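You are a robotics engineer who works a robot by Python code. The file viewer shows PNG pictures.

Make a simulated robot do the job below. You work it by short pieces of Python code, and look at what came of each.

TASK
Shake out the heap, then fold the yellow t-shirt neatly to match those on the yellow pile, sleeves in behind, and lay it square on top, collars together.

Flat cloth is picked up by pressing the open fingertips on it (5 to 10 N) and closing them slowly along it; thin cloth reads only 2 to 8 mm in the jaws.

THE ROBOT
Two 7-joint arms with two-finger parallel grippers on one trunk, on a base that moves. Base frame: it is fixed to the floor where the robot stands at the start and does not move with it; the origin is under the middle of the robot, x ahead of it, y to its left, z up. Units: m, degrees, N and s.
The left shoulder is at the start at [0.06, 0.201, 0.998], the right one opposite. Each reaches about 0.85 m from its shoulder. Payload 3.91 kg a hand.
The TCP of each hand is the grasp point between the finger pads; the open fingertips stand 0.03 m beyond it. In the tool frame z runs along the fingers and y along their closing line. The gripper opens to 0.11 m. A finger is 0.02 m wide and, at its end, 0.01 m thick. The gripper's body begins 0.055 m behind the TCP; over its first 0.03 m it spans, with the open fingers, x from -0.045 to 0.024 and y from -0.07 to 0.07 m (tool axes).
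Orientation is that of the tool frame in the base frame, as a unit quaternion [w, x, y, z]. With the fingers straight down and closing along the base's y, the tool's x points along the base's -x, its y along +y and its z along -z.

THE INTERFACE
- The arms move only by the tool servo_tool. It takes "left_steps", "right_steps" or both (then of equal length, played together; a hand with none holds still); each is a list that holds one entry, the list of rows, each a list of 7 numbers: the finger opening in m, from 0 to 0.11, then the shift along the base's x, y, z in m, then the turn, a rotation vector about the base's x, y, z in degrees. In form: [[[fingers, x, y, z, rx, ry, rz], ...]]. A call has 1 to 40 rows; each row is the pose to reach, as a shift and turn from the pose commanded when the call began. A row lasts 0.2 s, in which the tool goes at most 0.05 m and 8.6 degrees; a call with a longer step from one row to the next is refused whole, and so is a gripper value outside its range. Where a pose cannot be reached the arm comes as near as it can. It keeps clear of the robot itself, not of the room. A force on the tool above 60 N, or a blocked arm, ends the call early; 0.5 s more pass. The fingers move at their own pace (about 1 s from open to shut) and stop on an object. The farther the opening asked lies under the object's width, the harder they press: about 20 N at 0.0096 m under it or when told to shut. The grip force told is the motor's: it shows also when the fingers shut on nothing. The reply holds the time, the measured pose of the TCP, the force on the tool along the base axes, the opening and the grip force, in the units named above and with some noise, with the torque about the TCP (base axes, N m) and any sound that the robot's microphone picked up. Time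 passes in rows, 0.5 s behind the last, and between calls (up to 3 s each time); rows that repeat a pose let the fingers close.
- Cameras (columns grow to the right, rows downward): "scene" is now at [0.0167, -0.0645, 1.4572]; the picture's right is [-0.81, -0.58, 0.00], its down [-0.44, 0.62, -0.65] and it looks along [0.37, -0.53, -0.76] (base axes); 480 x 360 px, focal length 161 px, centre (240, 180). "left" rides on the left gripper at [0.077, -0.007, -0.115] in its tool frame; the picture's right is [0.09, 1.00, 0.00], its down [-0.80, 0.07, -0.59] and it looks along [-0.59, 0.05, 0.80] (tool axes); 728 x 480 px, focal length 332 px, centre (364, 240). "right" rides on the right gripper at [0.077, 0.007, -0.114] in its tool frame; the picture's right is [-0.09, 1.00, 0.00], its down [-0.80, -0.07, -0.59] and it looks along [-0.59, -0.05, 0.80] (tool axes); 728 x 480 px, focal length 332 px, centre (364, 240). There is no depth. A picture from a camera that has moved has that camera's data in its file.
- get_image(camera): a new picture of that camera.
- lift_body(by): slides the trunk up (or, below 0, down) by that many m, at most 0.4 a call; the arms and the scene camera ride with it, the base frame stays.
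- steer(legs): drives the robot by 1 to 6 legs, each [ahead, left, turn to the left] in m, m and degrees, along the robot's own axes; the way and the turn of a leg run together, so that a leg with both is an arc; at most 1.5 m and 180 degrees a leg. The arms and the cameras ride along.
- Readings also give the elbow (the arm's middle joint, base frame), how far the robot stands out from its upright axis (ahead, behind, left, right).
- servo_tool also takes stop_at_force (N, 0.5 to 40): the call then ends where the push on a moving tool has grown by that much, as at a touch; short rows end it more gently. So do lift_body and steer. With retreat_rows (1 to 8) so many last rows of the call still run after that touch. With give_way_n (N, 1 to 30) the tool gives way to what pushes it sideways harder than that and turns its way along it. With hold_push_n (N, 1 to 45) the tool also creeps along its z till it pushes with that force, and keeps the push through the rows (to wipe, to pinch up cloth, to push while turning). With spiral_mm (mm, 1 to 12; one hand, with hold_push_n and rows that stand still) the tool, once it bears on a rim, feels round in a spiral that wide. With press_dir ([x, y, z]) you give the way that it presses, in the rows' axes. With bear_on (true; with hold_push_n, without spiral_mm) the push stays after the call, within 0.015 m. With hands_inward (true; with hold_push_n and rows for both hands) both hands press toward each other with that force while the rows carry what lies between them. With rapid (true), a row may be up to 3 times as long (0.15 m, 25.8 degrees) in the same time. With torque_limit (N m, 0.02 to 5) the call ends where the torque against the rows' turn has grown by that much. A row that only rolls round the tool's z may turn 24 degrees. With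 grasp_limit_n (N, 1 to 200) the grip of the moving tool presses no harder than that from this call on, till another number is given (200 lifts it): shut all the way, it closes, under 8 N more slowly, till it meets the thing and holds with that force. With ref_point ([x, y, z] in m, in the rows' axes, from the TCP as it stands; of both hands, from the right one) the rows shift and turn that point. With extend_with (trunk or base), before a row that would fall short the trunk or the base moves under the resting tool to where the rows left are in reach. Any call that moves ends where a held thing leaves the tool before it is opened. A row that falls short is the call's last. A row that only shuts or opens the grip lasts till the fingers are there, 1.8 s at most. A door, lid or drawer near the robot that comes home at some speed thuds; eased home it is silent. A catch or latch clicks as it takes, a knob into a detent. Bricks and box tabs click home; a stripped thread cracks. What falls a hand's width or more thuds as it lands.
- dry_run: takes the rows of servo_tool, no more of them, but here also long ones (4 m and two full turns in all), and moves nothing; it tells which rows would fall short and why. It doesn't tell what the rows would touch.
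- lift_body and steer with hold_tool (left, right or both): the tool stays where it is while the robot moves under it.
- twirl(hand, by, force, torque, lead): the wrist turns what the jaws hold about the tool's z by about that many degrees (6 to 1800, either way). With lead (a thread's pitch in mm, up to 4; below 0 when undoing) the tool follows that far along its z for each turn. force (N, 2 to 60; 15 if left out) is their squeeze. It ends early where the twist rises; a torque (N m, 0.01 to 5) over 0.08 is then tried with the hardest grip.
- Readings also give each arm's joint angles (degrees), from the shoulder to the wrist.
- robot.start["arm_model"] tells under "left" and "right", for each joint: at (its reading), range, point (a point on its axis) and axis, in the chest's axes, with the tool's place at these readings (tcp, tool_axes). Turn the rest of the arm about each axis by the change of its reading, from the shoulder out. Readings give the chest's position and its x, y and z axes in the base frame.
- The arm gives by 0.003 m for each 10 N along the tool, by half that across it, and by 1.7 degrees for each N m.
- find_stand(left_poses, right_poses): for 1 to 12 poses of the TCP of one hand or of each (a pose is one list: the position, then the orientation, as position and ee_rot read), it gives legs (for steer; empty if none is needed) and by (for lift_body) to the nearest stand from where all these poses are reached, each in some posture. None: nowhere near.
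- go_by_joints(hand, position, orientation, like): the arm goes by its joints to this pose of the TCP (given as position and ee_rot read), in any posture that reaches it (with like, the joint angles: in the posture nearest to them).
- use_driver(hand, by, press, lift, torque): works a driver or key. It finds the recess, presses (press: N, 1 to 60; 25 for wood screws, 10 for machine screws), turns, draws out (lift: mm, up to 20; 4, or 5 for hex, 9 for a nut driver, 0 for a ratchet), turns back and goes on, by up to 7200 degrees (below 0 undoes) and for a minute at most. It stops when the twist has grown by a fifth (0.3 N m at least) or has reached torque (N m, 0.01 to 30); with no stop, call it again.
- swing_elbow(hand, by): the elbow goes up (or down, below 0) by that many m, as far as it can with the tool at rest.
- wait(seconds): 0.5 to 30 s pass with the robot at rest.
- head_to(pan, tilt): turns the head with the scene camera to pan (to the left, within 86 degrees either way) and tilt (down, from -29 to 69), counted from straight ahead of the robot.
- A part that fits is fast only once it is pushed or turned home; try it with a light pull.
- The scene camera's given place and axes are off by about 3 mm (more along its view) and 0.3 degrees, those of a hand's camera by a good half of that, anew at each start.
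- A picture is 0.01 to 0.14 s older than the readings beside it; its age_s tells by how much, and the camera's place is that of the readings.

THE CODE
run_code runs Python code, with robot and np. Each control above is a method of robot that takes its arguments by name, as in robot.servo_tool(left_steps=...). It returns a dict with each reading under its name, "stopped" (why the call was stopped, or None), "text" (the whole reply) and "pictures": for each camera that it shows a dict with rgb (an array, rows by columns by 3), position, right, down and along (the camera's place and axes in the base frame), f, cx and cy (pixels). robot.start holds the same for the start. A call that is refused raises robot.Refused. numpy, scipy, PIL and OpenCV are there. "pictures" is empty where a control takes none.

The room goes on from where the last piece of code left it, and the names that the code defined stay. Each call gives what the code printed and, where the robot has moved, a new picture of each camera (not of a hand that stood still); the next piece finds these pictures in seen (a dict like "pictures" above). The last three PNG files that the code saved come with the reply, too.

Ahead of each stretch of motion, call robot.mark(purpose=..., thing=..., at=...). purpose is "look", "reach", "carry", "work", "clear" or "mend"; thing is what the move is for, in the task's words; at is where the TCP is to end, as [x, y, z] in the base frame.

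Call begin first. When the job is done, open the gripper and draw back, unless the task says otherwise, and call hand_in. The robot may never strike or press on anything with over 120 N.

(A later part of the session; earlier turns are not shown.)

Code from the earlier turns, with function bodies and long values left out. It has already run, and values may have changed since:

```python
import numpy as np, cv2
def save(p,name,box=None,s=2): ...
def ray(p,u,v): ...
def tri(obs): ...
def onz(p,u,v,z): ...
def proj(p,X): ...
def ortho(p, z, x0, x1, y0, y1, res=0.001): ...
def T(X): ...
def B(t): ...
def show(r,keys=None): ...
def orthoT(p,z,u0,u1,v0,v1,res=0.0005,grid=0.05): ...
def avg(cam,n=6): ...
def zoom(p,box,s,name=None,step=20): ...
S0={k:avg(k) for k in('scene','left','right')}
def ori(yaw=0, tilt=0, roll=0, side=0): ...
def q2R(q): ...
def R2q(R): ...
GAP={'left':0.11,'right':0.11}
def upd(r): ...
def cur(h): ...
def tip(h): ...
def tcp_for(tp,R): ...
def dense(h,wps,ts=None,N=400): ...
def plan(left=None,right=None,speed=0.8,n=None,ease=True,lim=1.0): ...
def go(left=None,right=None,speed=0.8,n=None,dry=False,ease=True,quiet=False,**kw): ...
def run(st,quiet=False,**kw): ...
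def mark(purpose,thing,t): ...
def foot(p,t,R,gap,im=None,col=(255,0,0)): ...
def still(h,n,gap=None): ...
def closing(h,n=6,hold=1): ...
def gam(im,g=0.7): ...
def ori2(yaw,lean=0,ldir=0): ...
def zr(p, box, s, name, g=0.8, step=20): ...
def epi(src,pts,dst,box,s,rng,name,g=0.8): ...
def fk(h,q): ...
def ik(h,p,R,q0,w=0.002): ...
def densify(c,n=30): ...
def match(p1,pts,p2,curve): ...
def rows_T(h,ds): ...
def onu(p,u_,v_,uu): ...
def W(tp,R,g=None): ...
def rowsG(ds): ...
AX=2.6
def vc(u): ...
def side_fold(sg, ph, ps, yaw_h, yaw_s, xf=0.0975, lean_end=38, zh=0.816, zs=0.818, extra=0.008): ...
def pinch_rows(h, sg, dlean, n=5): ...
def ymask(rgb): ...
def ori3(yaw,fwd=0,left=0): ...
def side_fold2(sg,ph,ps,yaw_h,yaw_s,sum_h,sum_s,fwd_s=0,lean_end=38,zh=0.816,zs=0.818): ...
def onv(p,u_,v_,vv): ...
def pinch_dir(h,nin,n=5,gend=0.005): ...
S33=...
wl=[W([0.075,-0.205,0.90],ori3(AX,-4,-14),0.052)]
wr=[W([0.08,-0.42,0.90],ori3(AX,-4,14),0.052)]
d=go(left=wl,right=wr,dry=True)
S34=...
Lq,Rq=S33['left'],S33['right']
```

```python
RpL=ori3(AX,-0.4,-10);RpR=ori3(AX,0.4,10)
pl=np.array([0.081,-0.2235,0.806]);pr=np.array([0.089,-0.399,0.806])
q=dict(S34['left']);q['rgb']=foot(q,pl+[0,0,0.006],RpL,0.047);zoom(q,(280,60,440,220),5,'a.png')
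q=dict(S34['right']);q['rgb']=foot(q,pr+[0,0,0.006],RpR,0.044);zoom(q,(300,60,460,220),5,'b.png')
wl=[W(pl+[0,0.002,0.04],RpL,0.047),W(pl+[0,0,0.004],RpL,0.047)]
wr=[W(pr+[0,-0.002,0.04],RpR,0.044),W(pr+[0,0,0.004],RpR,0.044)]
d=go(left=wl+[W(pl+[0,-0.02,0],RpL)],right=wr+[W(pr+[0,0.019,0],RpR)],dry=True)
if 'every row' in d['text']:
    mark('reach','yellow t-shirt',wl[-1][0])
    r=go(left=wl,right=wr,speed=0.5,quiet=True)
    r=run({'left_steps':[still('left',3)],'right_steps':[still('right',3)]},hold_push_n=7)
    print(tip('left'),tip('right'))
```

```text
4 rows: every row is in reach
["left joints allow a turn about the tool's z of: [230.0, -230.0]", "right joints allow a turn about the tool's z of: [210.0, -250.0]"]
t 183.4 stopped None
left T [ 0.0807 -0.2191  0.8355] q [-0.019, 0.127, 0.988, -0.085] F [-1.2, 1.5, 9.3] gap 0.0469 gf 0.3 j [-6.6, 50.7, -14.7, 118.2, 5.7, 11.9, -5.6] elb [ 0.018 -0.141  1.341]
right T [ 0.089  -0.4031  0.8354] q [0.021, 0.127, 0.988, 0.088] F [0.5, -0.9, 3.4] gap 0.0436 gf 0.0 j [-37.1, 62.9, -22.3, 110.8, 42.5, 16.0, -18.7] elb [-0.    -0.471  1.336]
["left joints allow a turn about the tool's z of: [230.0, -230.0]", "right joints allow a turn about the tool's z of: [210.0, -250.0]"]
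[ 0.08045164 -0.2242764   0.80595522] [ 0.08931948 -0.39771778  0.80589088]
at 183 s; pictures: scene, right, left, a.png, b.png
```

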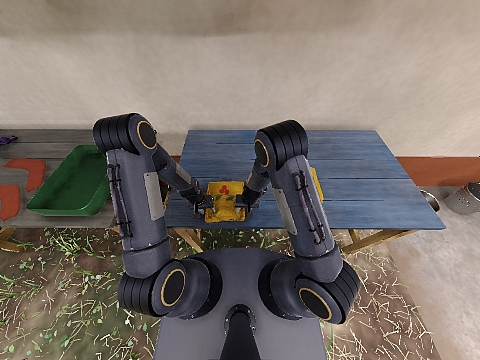

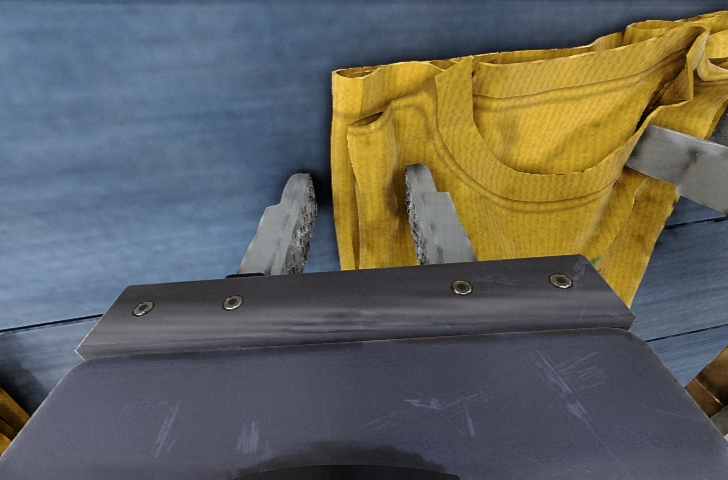

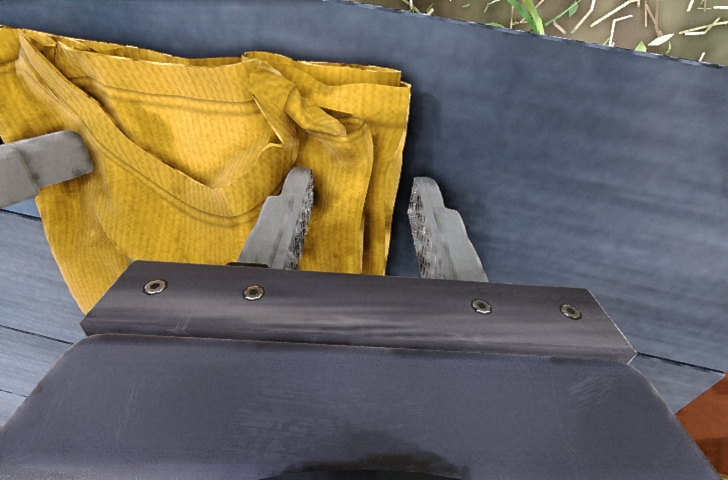

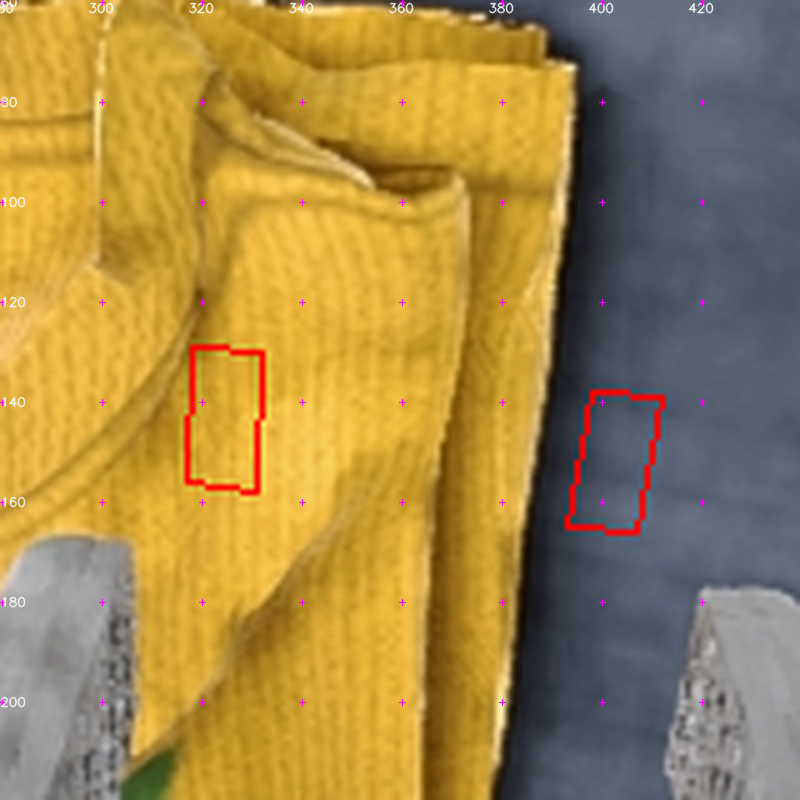

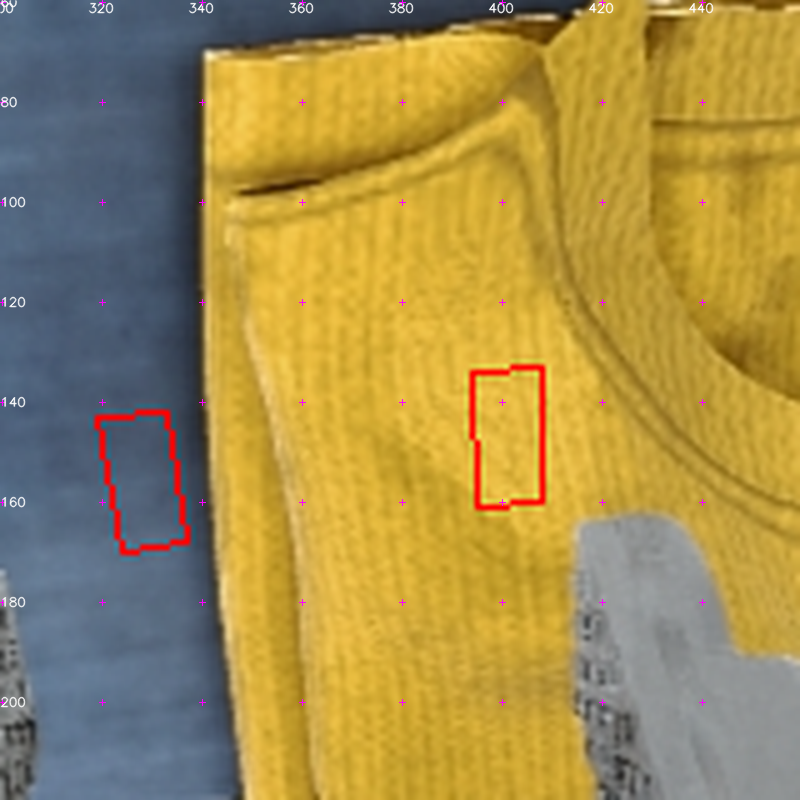

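```python
r=run({'left_steps':[pinch_dir('left',(0.045,-1),6,0.012)],'right_steps':[pinch_dir('right',(-0.045,1),6,0.012)]},hold_push_n=7)
print(tip('left'),tip('right'))
S35={k:avg(k,2) for k in('left','right')}
```

```text
t 186.5 stopped None
left T [ 0.0826 -0.2368  0.8365] q [-0.018, 0.129, 0.988, -0.086] F [1.9, 0.8, 7.5] gap 0.0079 gf 14.1 j [-9.7, 51.7, -14.7, 117.8, 6.8, 11.9, -3.7] elb [ 0.02  -0.155  1.341]
right T [ 0.0889 -0.3872  0.8375] q [0.02, 0.128, 0.988, 0.087] F [-0.7, -1.5, 7.3] gap 0.0069 gf 15.1 j [-40.1, 63.9, -23.1, 109.4, 42.7, 17.4, -15.8] elb [-0.008 -0.456  1.336]
["left joints allow a turn about the tool's z of: [240.0, -230.0]", "right joints allow a turn about the tool's z of: [210.0, -250.0]"]
[ 0.08244703 -0.2420635   0.80696297] [ 0.08917758 -0.3818772   0.8079779 ]
at 187 s; pictures: scene, right, left
```

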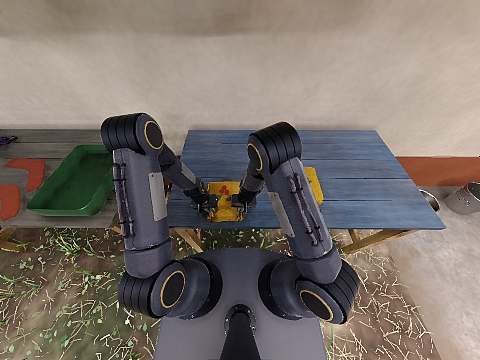

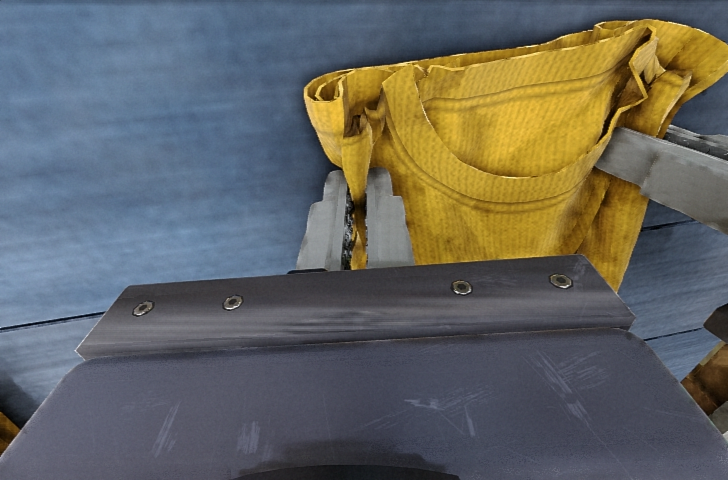

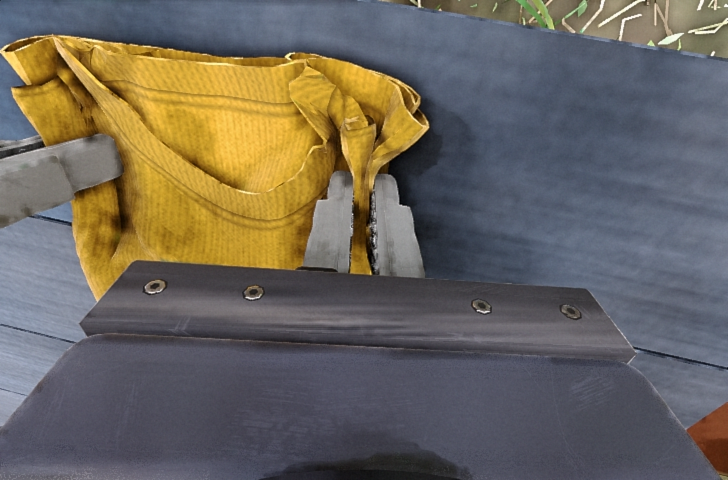

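```python
tl,tr=tip('left'),tip('right');TL0,TR0=tl.copy(),tr.copy()
mark('carry','yellow t-shirt',[0.18,-0.725,0.87])
r=go(left=[W(tl+[0.004,0.001,0.03],RpL),W(tl+[0.025,0.002,0.09],ori3(AX,-8,-10))],right=[W(tr+[0.004,-0.001,0.03],RpR),W(tr+[0.025,0,0.09],ori3(AX,-8,10))],n=5)
a=avg('scene',3);zoom(a,(180,160,280,235),10,'a.png',10);
```

```text
t 188.7 stopped None
left T [ 0.1108 -0.2342  0.9228] q [-0.085, 0.129, 0.985, -0.074] F [-0.2, -0.7, -0.6] gap 0.0073 gf 12.1 j [-16.7, 41.9, -19.5, 108.9, 5.1, 39.2, 0.8] elb [-0.025 -0.16   1.388]
right T [ 0.1176 -0.3871  0.9246] q [-0.052, 0.13, 0.985, 0.099] F [0.0, 0.3, -0.7] gap 0.0063 gf 14.2 j [-46.9, 57.3, -34.8, 100.1, 33.2, 45.1, -4.8] elb [-0.046 -0.456  1.372]
["left joints allow a turn about the tool's z of: [230.0, -170.0]", "right joints allow a turn about the tool's z of: [200.0, -240.0]"]
at 189 s; pictures: scene, right, left, a.png
```

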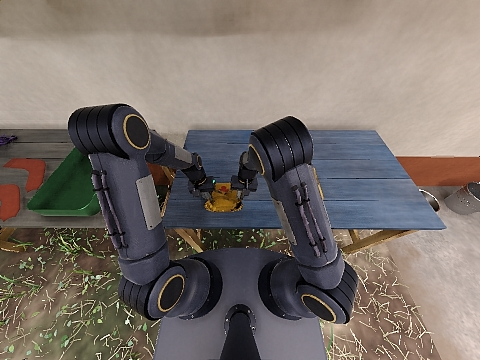

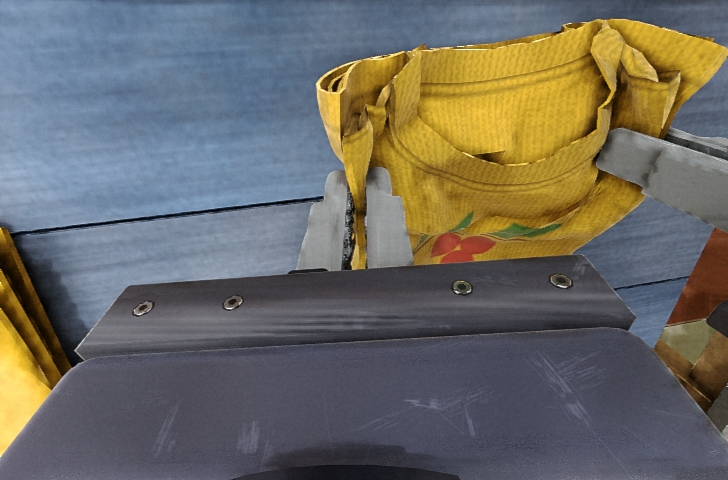

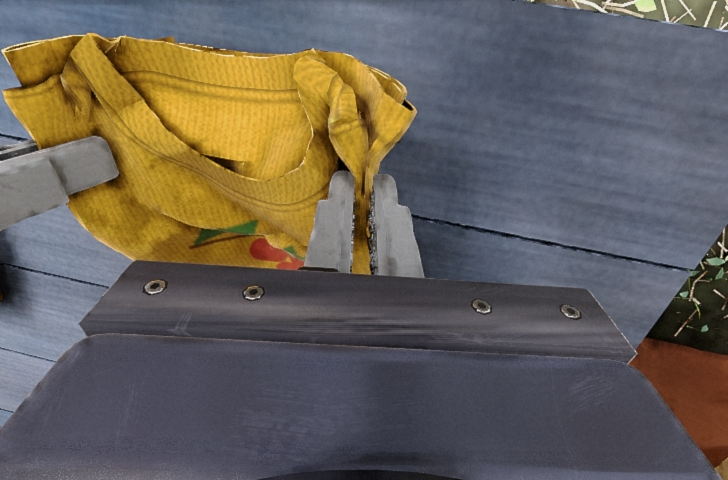

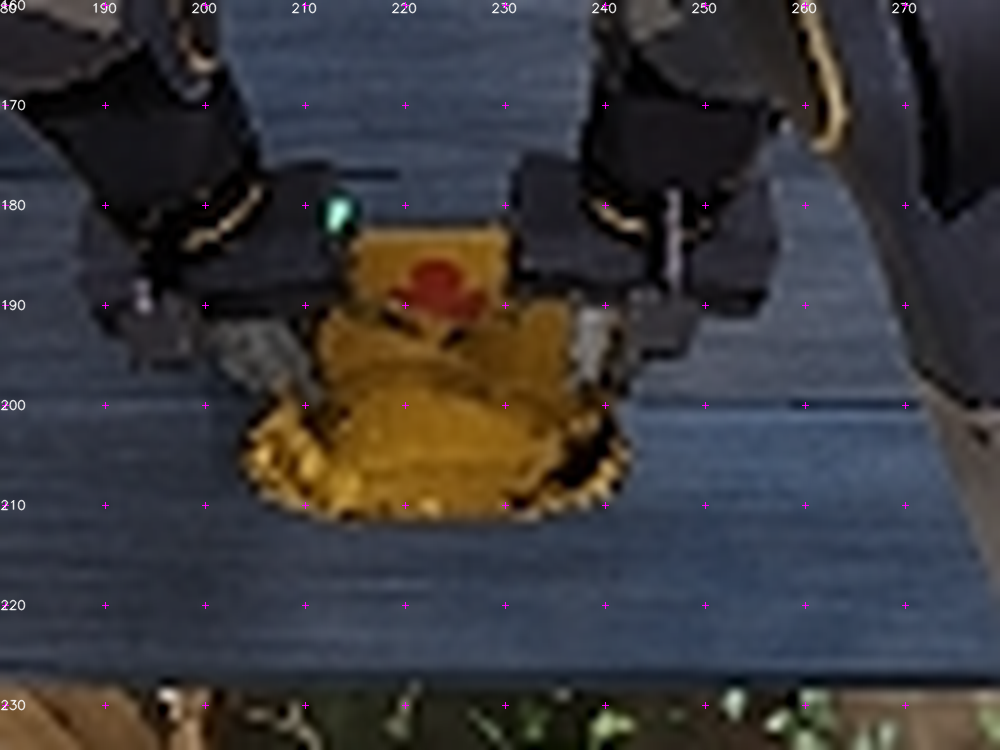

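```python
PA=-2.3
def pair(uc,vc_,z,ang,fwd,half=0.0712,lean=10,g=None):
    n=np.array([-np.sin(np.radians(ang)),np.cos(np.radians(ang)),0]);c=np.array([uc,vc_,z])
    return W(c+half*n,ori3(ang,fwd,-lean),g),W(c-half*n,ori3(ang,fwd,lean),g)
ws=[pair(0.16,-0.315,0.98,1.5,-13),pair(0.22,-0.36,1.03,PA,-15)]
d=go(left=[a for a,b in ws],right=[b for a,b in ws],dry=True)
if 'every row' in d['text']:
    r=go(left=[a for a,b in ws],right=[b for a,b in ws],speed=0.65,quiet=True)
    r=upd(robot.steer(legs=[[0.06,-0.365,0]]));show(r);print(T(list(r['robot x, y, heading'][:2])+[0]),r['robot x, y, heading']);print(tip('left'),tip('right'))
    S36={k:avg(k,3) for k in('scene','left','right')}
    zoom(S36['scene'],(185,135,295,225),10,'a.png',10);
```

```text
6 rows: every row is in reach
["left joints allow a turn about the tool's z of: [200.0, -190.0]", "right joints allow a turn about the tool's z of: [180.0, -200.0]"]
t 196.9 stopped None
left T [ 0.2915 -0.6406  1.0597] q [-0.14, 0.166, 0.974, -0.07] F [-0.4, -0.8, 0.1] gap 0.0073 gf 12.1 j [-20.2, 48.3, -16.9, 67.6, 5.0, 81.6, 5.8] elb [ 0.056 -0.551  1.37 ]
right T [ 0.2862 -0.7938  1.059 ] q [-0.119, 0.167, 0.974, 0.1] F [0.2, 0.3, -0.4] gap 0.0063 gf 13.2 j [-37.3, 56.2, -41.6, 66.7, 25.4, 84.1, 4.3] elb [ 0.045 -0.853  1.364]
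[-0.23739004 -0.74811526  0.        ] [0.0672, -0.6188, -16.9]
[ 0.28385949 -0.64587781  1.03116892] [ 0.27844234 -0.78893483  1.03044861]
at 197 s; pictures: scene, right, left, a.png
```

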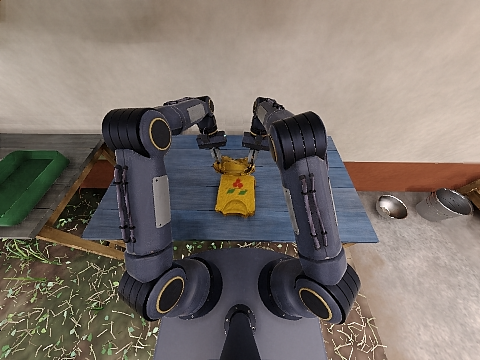

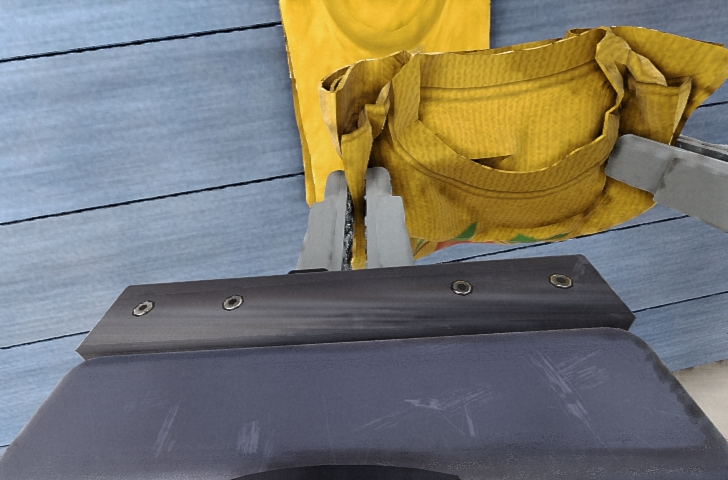

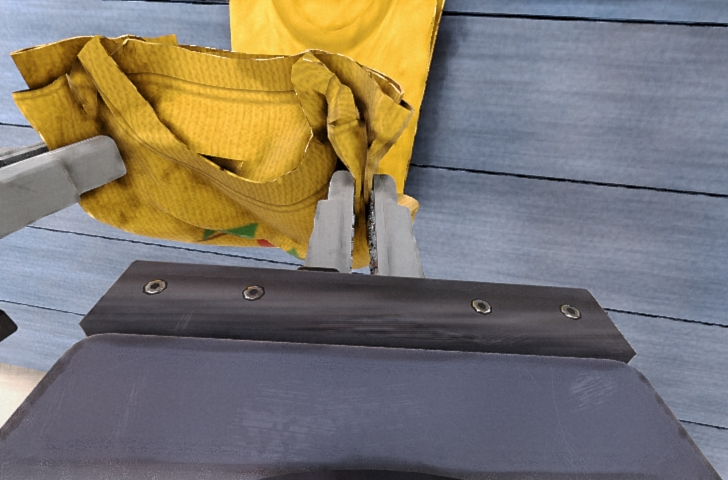

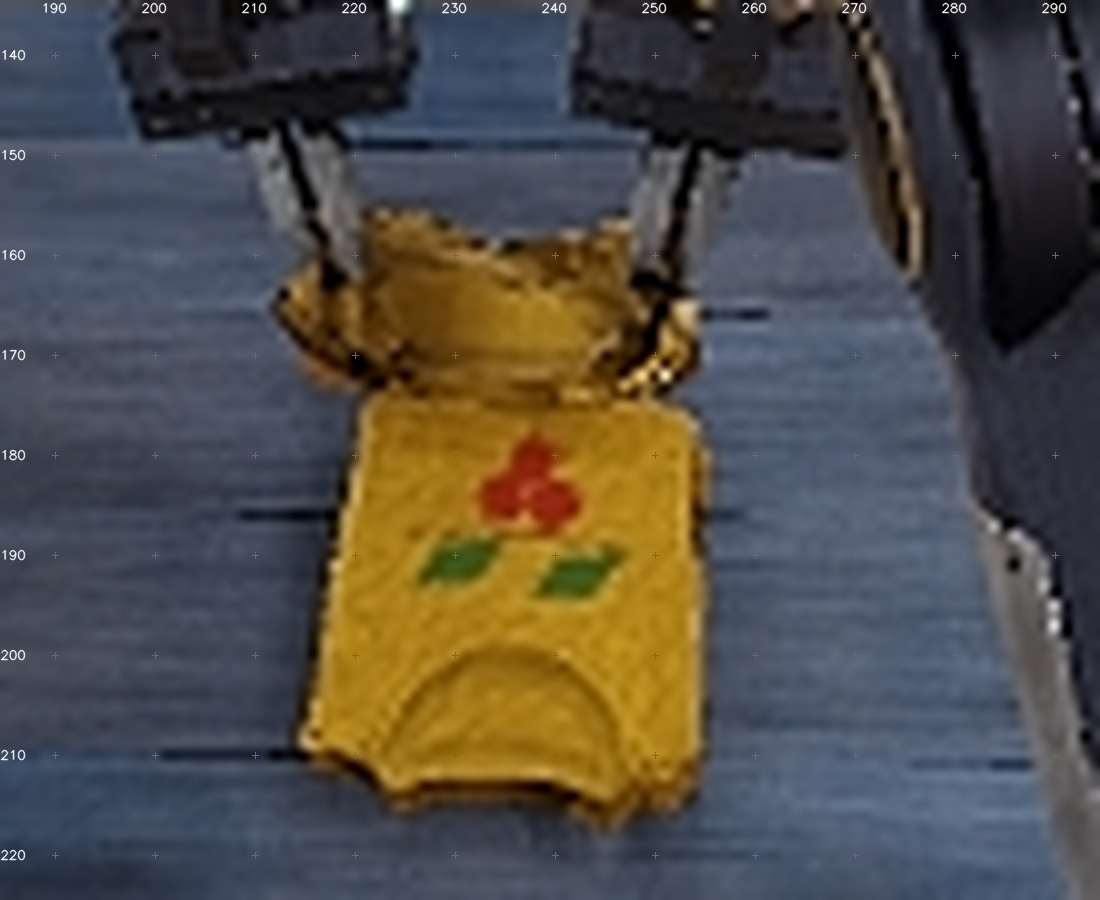

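```python
print(tip('left'),tip('right'),GAP)
import inspect
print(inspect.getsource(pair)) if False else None
for c in ['scene','left','right']:
    p=robot.get_image(camera=c)
    print(c, list(p.keys())[:12])
S37={c:avg(c,3) for c in ['scene','left','right']}
save(S37['scene']['rgb'],'s.png',2); save(S37['left']['rgb'],'l.png'); save(S37['right']['rgb'],'r.png')
```

```text
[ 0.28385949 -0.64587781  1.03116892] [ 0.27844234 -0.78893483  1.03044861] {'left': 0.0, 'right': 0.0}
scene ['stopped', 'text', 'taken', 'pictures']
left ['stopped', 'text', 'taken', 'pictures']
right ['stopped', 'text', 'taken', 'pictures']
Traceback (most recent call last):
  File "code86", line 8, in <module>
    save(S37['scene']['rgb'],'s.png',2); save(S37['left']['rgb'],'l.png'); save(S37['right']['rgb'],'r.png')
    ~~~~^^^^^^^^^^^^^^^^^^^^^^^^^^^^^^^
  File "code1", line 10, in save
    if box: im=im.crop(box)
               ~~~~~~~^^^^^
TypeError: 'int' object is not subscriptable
at 197 s; pictures: none, as the robot has not moved
```

```python
save(S37['scene']['rgb'],'s.png',s=2); save(S37['left']['rgb'],'l.png'); save(S37['right']['rgb'],'r.png')
print(cur('left'),cur('right'))
print(pair(0.281,-0.7175,1.031,PA,-15))
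import dis
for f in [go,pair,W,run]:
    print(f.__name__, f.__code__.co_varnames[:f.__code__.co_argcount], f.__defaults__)
```

```text
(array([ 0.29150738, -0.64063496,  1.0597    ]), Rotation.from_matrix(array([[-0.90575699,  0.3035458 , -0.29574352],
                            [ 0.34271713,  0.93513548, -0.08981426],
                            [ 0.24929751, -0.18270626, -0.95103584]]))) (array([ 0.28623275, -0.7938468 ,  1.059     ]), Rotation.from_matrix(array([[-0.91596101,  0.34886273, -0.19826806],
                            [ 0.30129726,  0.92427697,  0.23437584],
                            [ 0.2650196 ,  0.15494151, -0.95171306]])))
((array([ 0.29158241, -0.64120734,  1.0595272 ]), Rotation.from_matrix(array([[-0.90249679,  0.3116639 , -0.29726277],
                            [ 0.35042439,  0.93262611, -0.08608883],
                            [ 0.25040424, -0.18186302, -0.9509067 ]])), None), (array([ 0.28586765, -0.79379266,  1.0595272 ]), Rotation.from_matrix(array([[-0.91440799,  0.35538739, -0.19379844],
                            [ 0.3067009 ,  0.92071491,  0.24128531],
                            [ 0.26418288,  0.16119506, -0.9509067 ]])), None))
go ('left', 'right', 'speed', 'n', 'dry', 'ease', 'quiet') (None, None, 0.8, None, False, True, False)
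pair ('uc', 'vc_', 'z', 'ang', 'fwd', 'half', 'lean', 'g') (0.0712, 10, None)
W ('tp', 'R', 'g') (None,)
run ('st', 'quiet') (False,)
at 197 s; pictures: s.png, l.png, r.png
```

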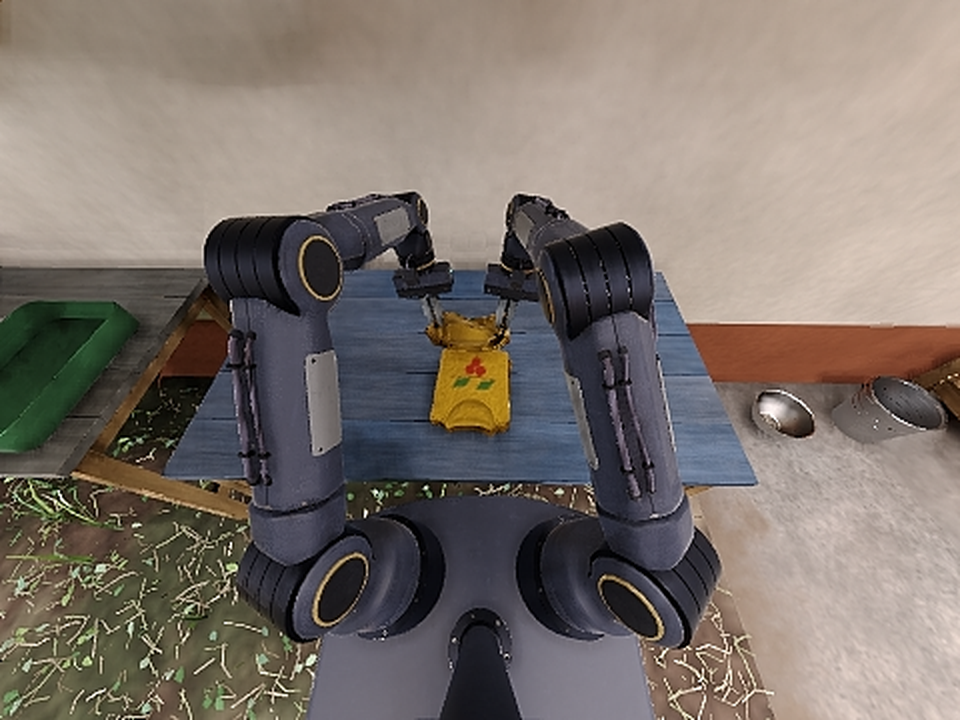

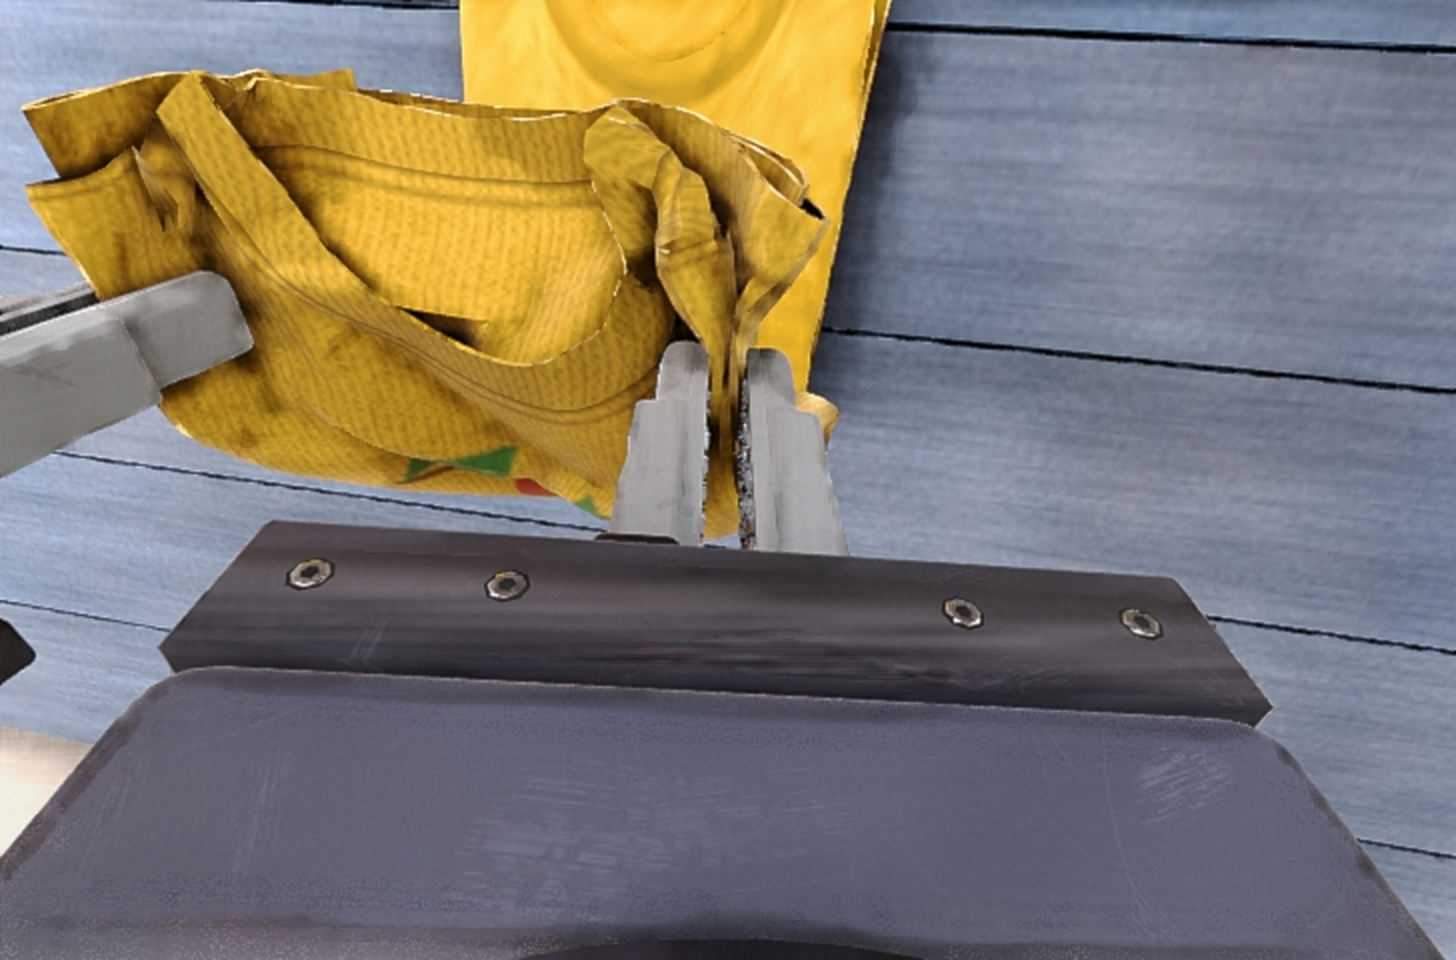

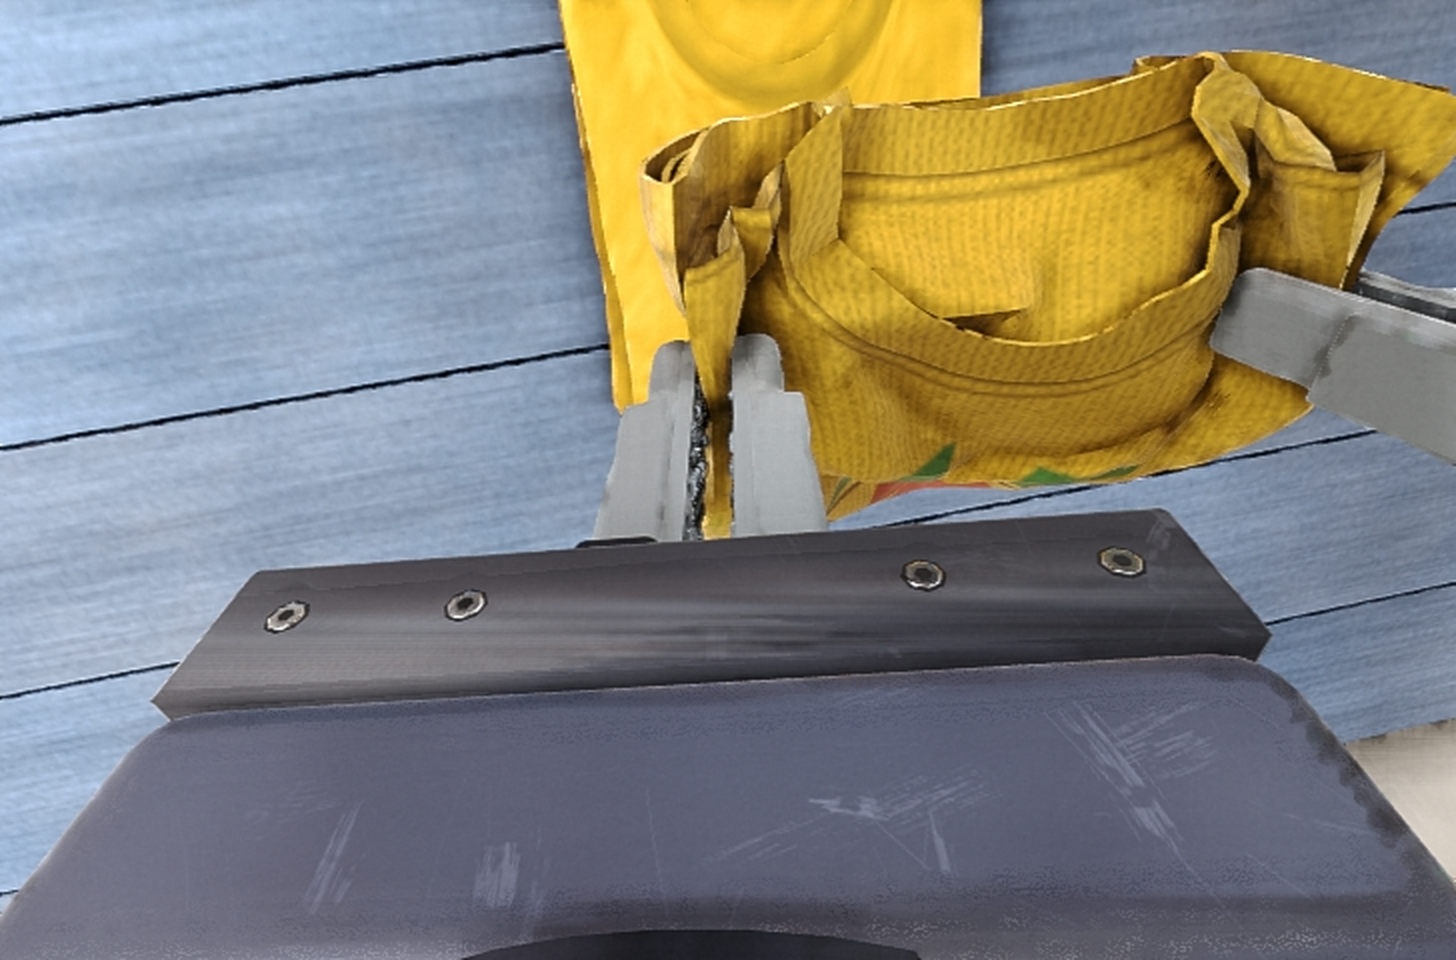

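```python
mark('carry','yellow t-shirt',(0.18,-0.7245,0.868))
ws=[pair(0.300,-0.7285,1.005,PA,-15),pair(0.292,-0.729,0.965,PA,-14)]
r=go(left=[a for a,b in ws],right=[b for a,b in ws],speed=0.4)
print(tip('left'),tip('right'))
S38={c:avg(c,3) for c in ['scene','left','right']}
zoom(S38['scene'],(190,130,290,230),8,'s.png',10)
save(S38['left']['rgb'],'l.png',s=1); save(S38['right']['rgb'],'r.png',s=1)
```

```text
t 198.6 stopped None
left T [ 0.302  -0.654   0.9932] q [-0.133, 0.171, 0.974, -0.07] F [-0.2, -0.9, 0.2] gap 0.0073 gf 12.3 j [-18.4, 54.9, -15.9, 68.4, 5.4, 73.2, 4.7] elb [ 0.081 -0.562  1.341]
right T [ 0.2965 -0.8064  0.9937] q [-0.109, 0.169, 0.974, 0.104] F [0.2, 0.2, -0.4] gap 0.0063 gf 13.9 j [-33.1, 60.6, -39.3, 69.4, 26.7, 75.3, 0.6] elb [ 0.069 -0.855  1.34 ]
["left joints allow a turn about the tool's z of: [200.0, -190.0]", "right joints allow a turn about the tool's z of: [190.0, -210.0]"]
[ 0.29474916 -0.65914328  0.96455465] [ 0.28927084 -0.80118909  0.96506191]
at 199 s; pictures: scene, right, left, s.png, l.png, r.png
```

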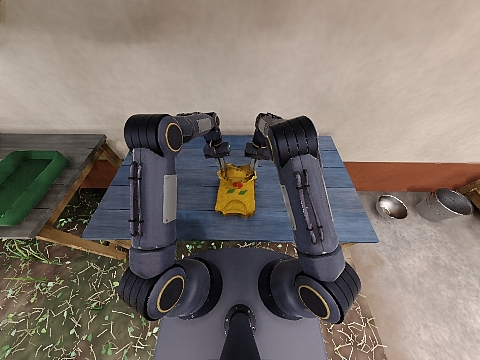

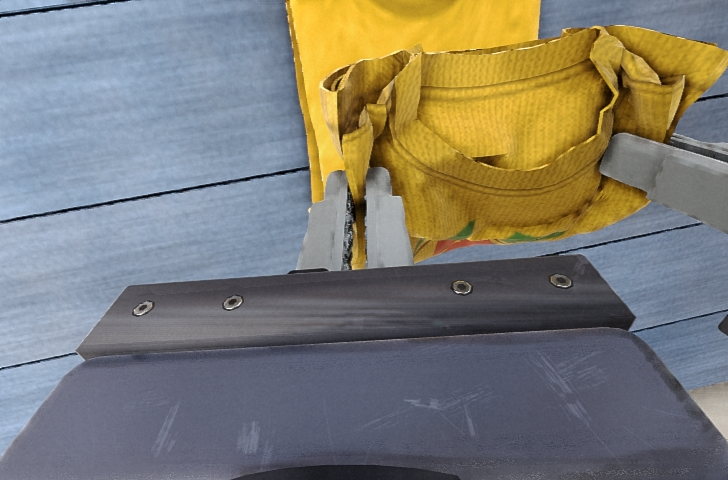

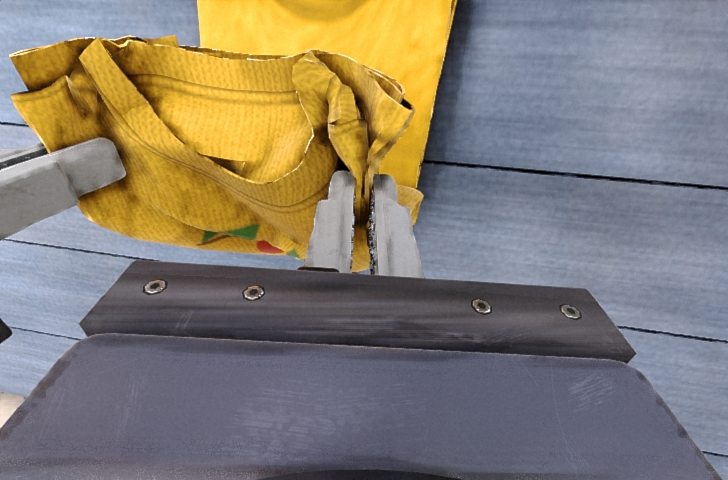

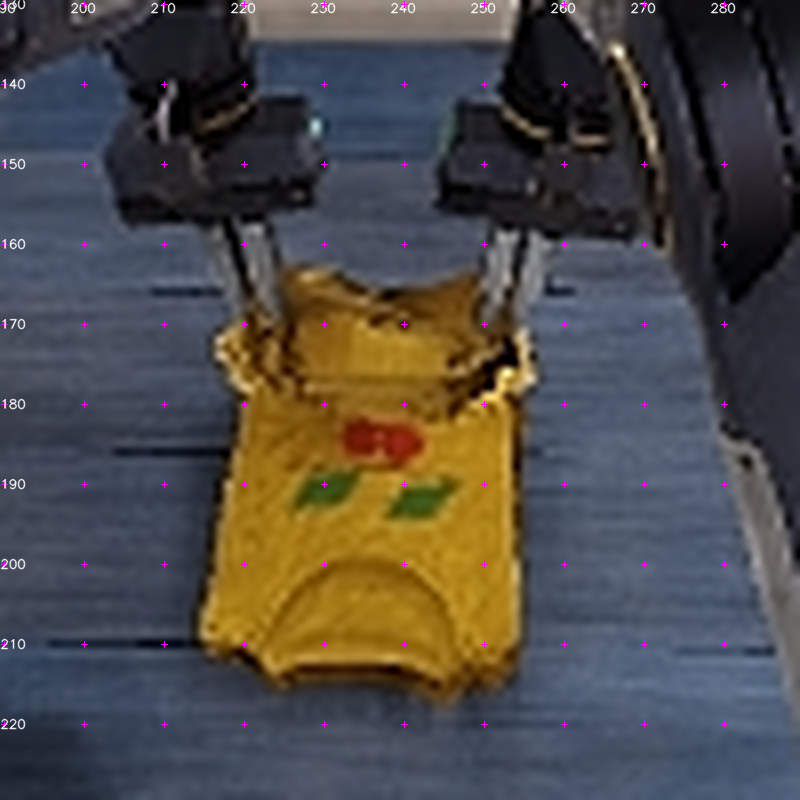

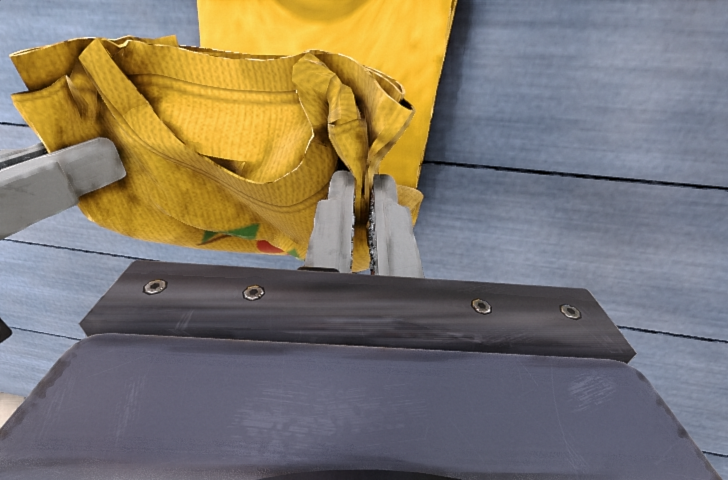

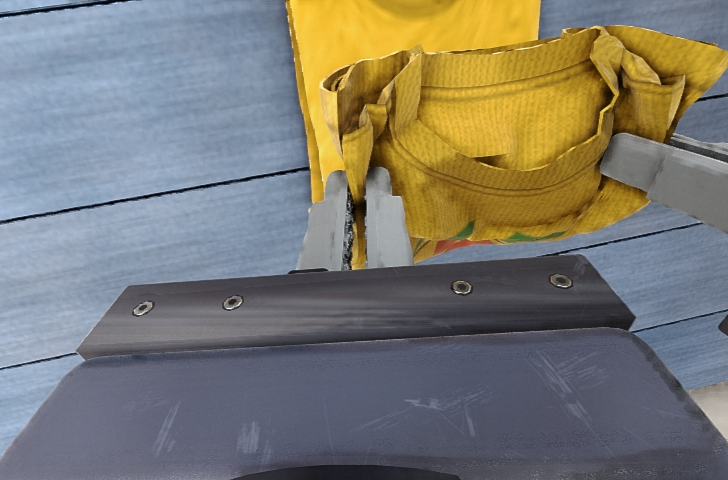

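```python
zoom(S38['left'],(340,140,460,280),7,'l.png',20)
zoom(S38['right'],(270,130,390,280),7,'r.png',20)
for c in ['left','right','scene']:
    for nm,P in [('farL',(0.367,-0.635,0.83)),('farR',(0.357,-0.825,0.83))]:
        print(c,nm,proj(S38[c],B(np.array(P))))
```

```text
left farL [406.19782633 236.19890045]
left farR [215.34569536 203.56843116]
right farL [520.32374028 207.03935255]
right farR [329.17934017 233.18189958]
scene farL [221.03194939 174.76435241]
scene farR [253.81195536 176.37520303]
at 199 s; pictures: l.png, r.png
```

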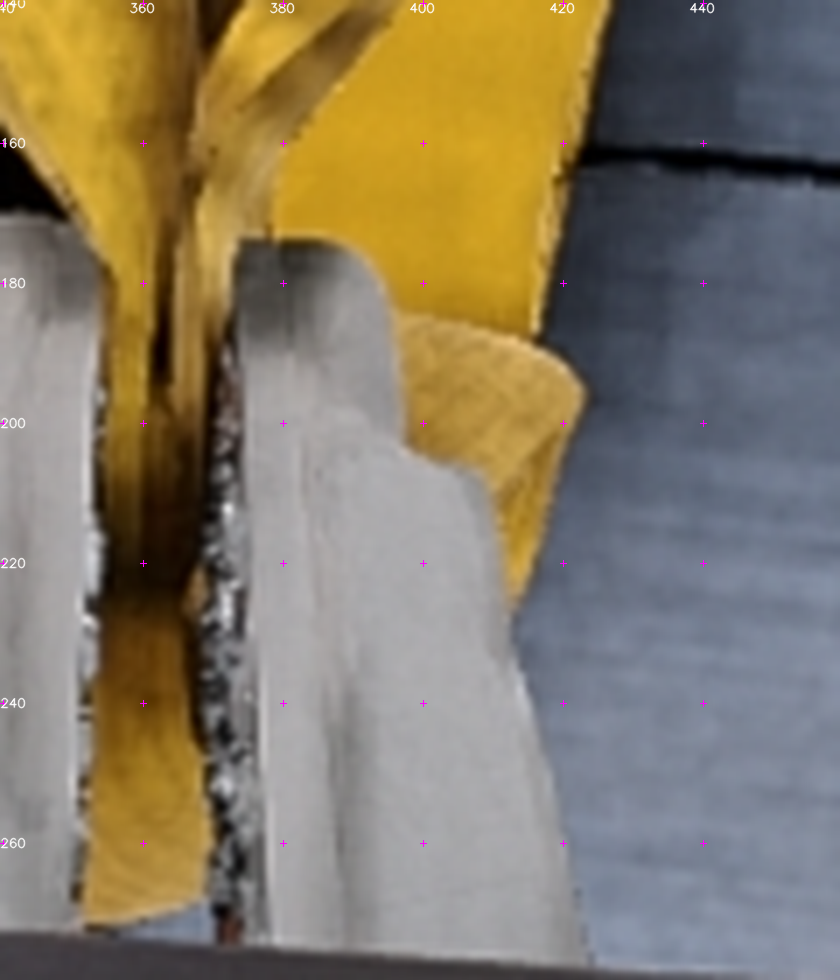

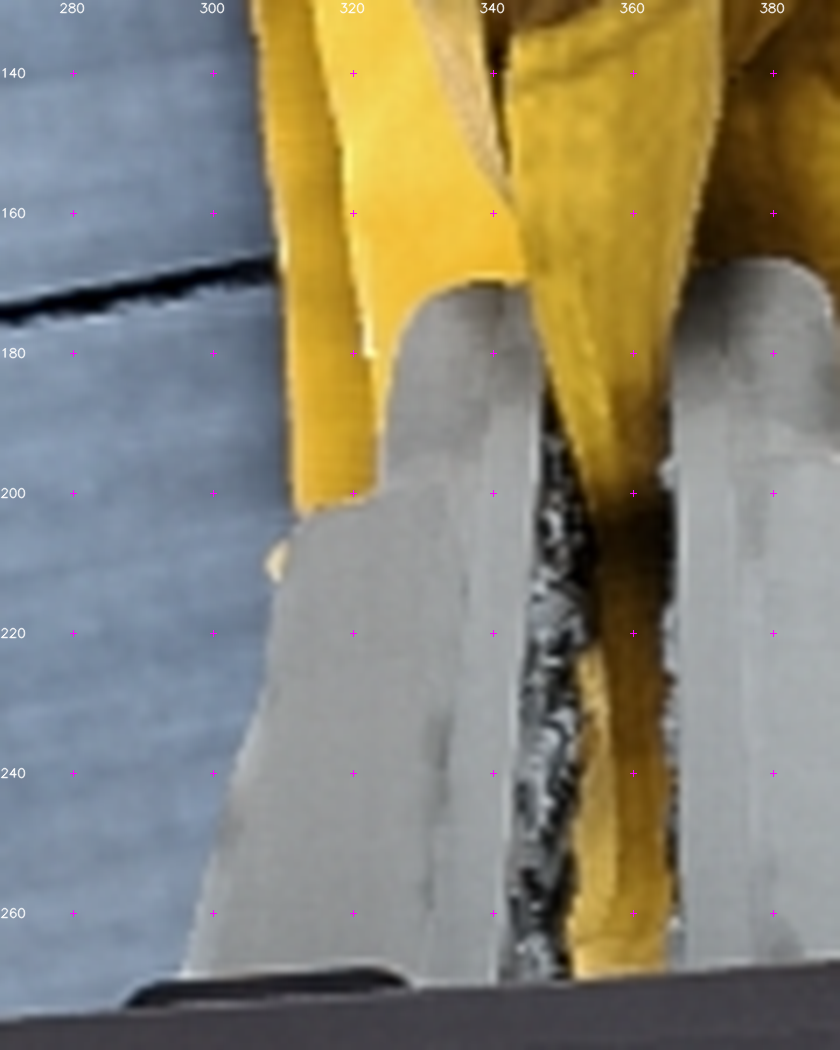

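```python
for z in [0.82,0.83,0.84,0.86,0.88,0.90]:
    print(z,'Lcorner',np.round(T(onz(S38['left'],423,195,z)),3),'L2',np.round(T(onz(S38['left'],413,226,z)),3),'Rcorner',np.round(T(onz(S38['right'],308,210,z)),3))
print('before')
for z in [0.88,0.89,0.9,0.91,0.92,0.94]:
    print(z,'Lcorner',np.round(T(onz(S37['left'],419,204,z)),3))
zoom(S37['left'],(340,140,460,280),7,'l0.png',20)
zoom(S38['left'],(60,180,340,280),4,'l.png',20)
zoom(S38['right'],(390,180,670,280),4,'r.png',20)
```

```text
0.82 Lcorner [ 0.329 -0.625  0.82 ] L2 [ 0.36 -0.63  0.82] Rcorner [ 0.334 -0.84   0.82 ]
0.83 Lcorner [ 0.326 -0.625  0.83 ] L2 [ 0.356 -0.63   0.83 ] Rcorner [ 0.331 -0.84   0.83 ]
0.84 Lcorner [ 0.324 -0.625  0.84 ] L2 [ 0.353 -0.63   0.84 ] Rcorner [ 0.329 -0.839  0.84 ]
0.86 Lcorner [ 0.319 -0.626  0.86 ] L2 [ 0.346 -0.631  0.86 ] Rcorner [ 0.323 -0.837  0.86 ]
0.88 Lcorner [ 0.314 -0.627  0.88 ] L2 [ 0.339 -0.631  0.88 ] Rcorner [ 0.318 -0.836  0.88 ]
0.9 Lcorner [ 0.309 -0.627  0.9  ] L2 [ 0.332 -0.631  0.9  ] Rcorner [ 0.312 -0.835  0.9  ]
before
0.88 Lcorner [ 0.326 -0.615  0.88 ]
0.89 Lcorner [ 0.324 -0.616  0.89 ]
0.9 Lcorner [ 0.321 -0.616  0.9  ]
0.91 Lcorner [ 0.318 -0.616  0.91 ]
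0.92 Lcorner [ 0.316 -0.616  0.92 ]
0.94 Lcorner [ 0.311 -0.617  0.94 ]
at 199 s; pictures: l0.png, l.png, r.png
```

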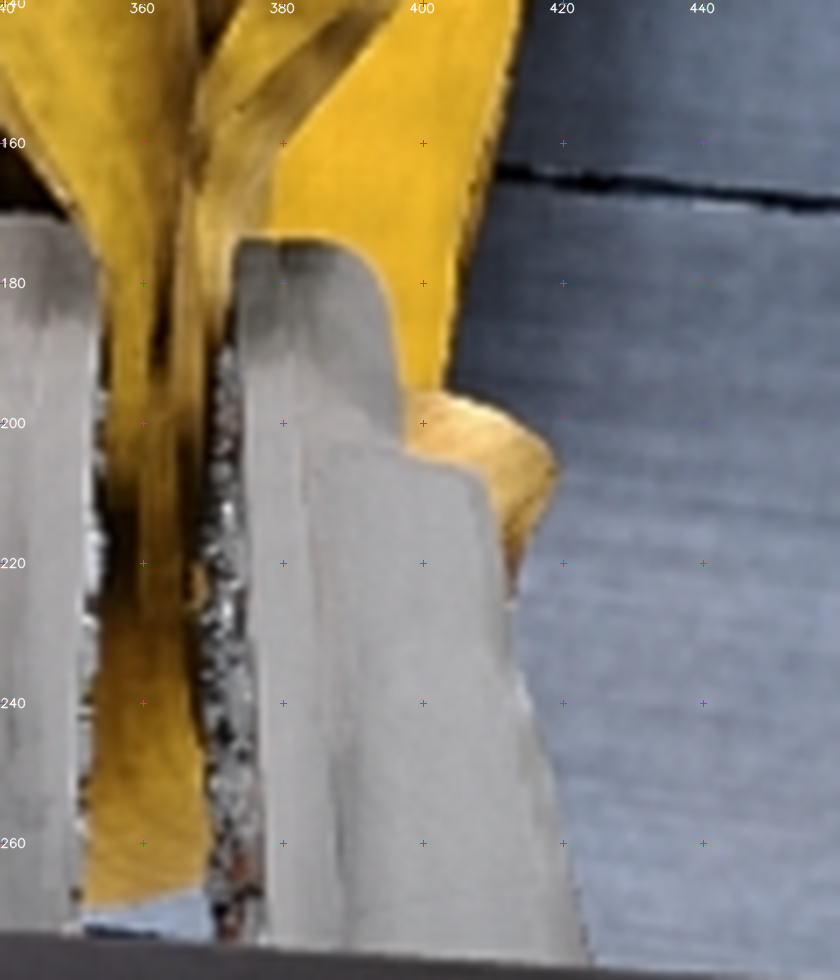

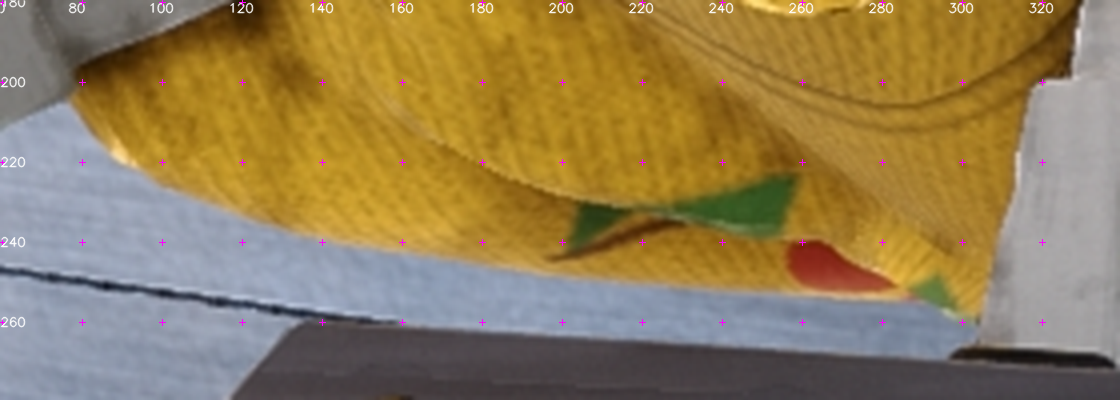

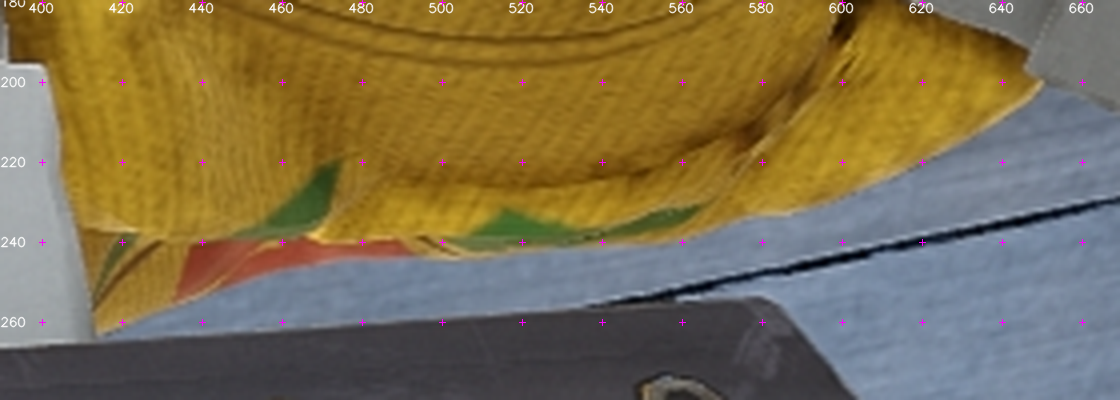

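```python
mark('carry','yellow t-shirt',(0.18,-0.7245,0.868))
ws=[pair(0.310,-0.7285,0.990,PA,-15),pair(0.340,-0.730,0.988,PA,-15),pair(0.340,-0.730,0.962,PA,-15),pair(0.295,-0.728,0.938,PA,-13),pair(0.245,-0.726,0.905,PA,-9)]
r=go(left=[a for a,b in ws],right=[b for a,b in ws],speed=0.4,dry=True)
```

```text
12 rows: every row is in reach
at 199 s; pictures: scene
```

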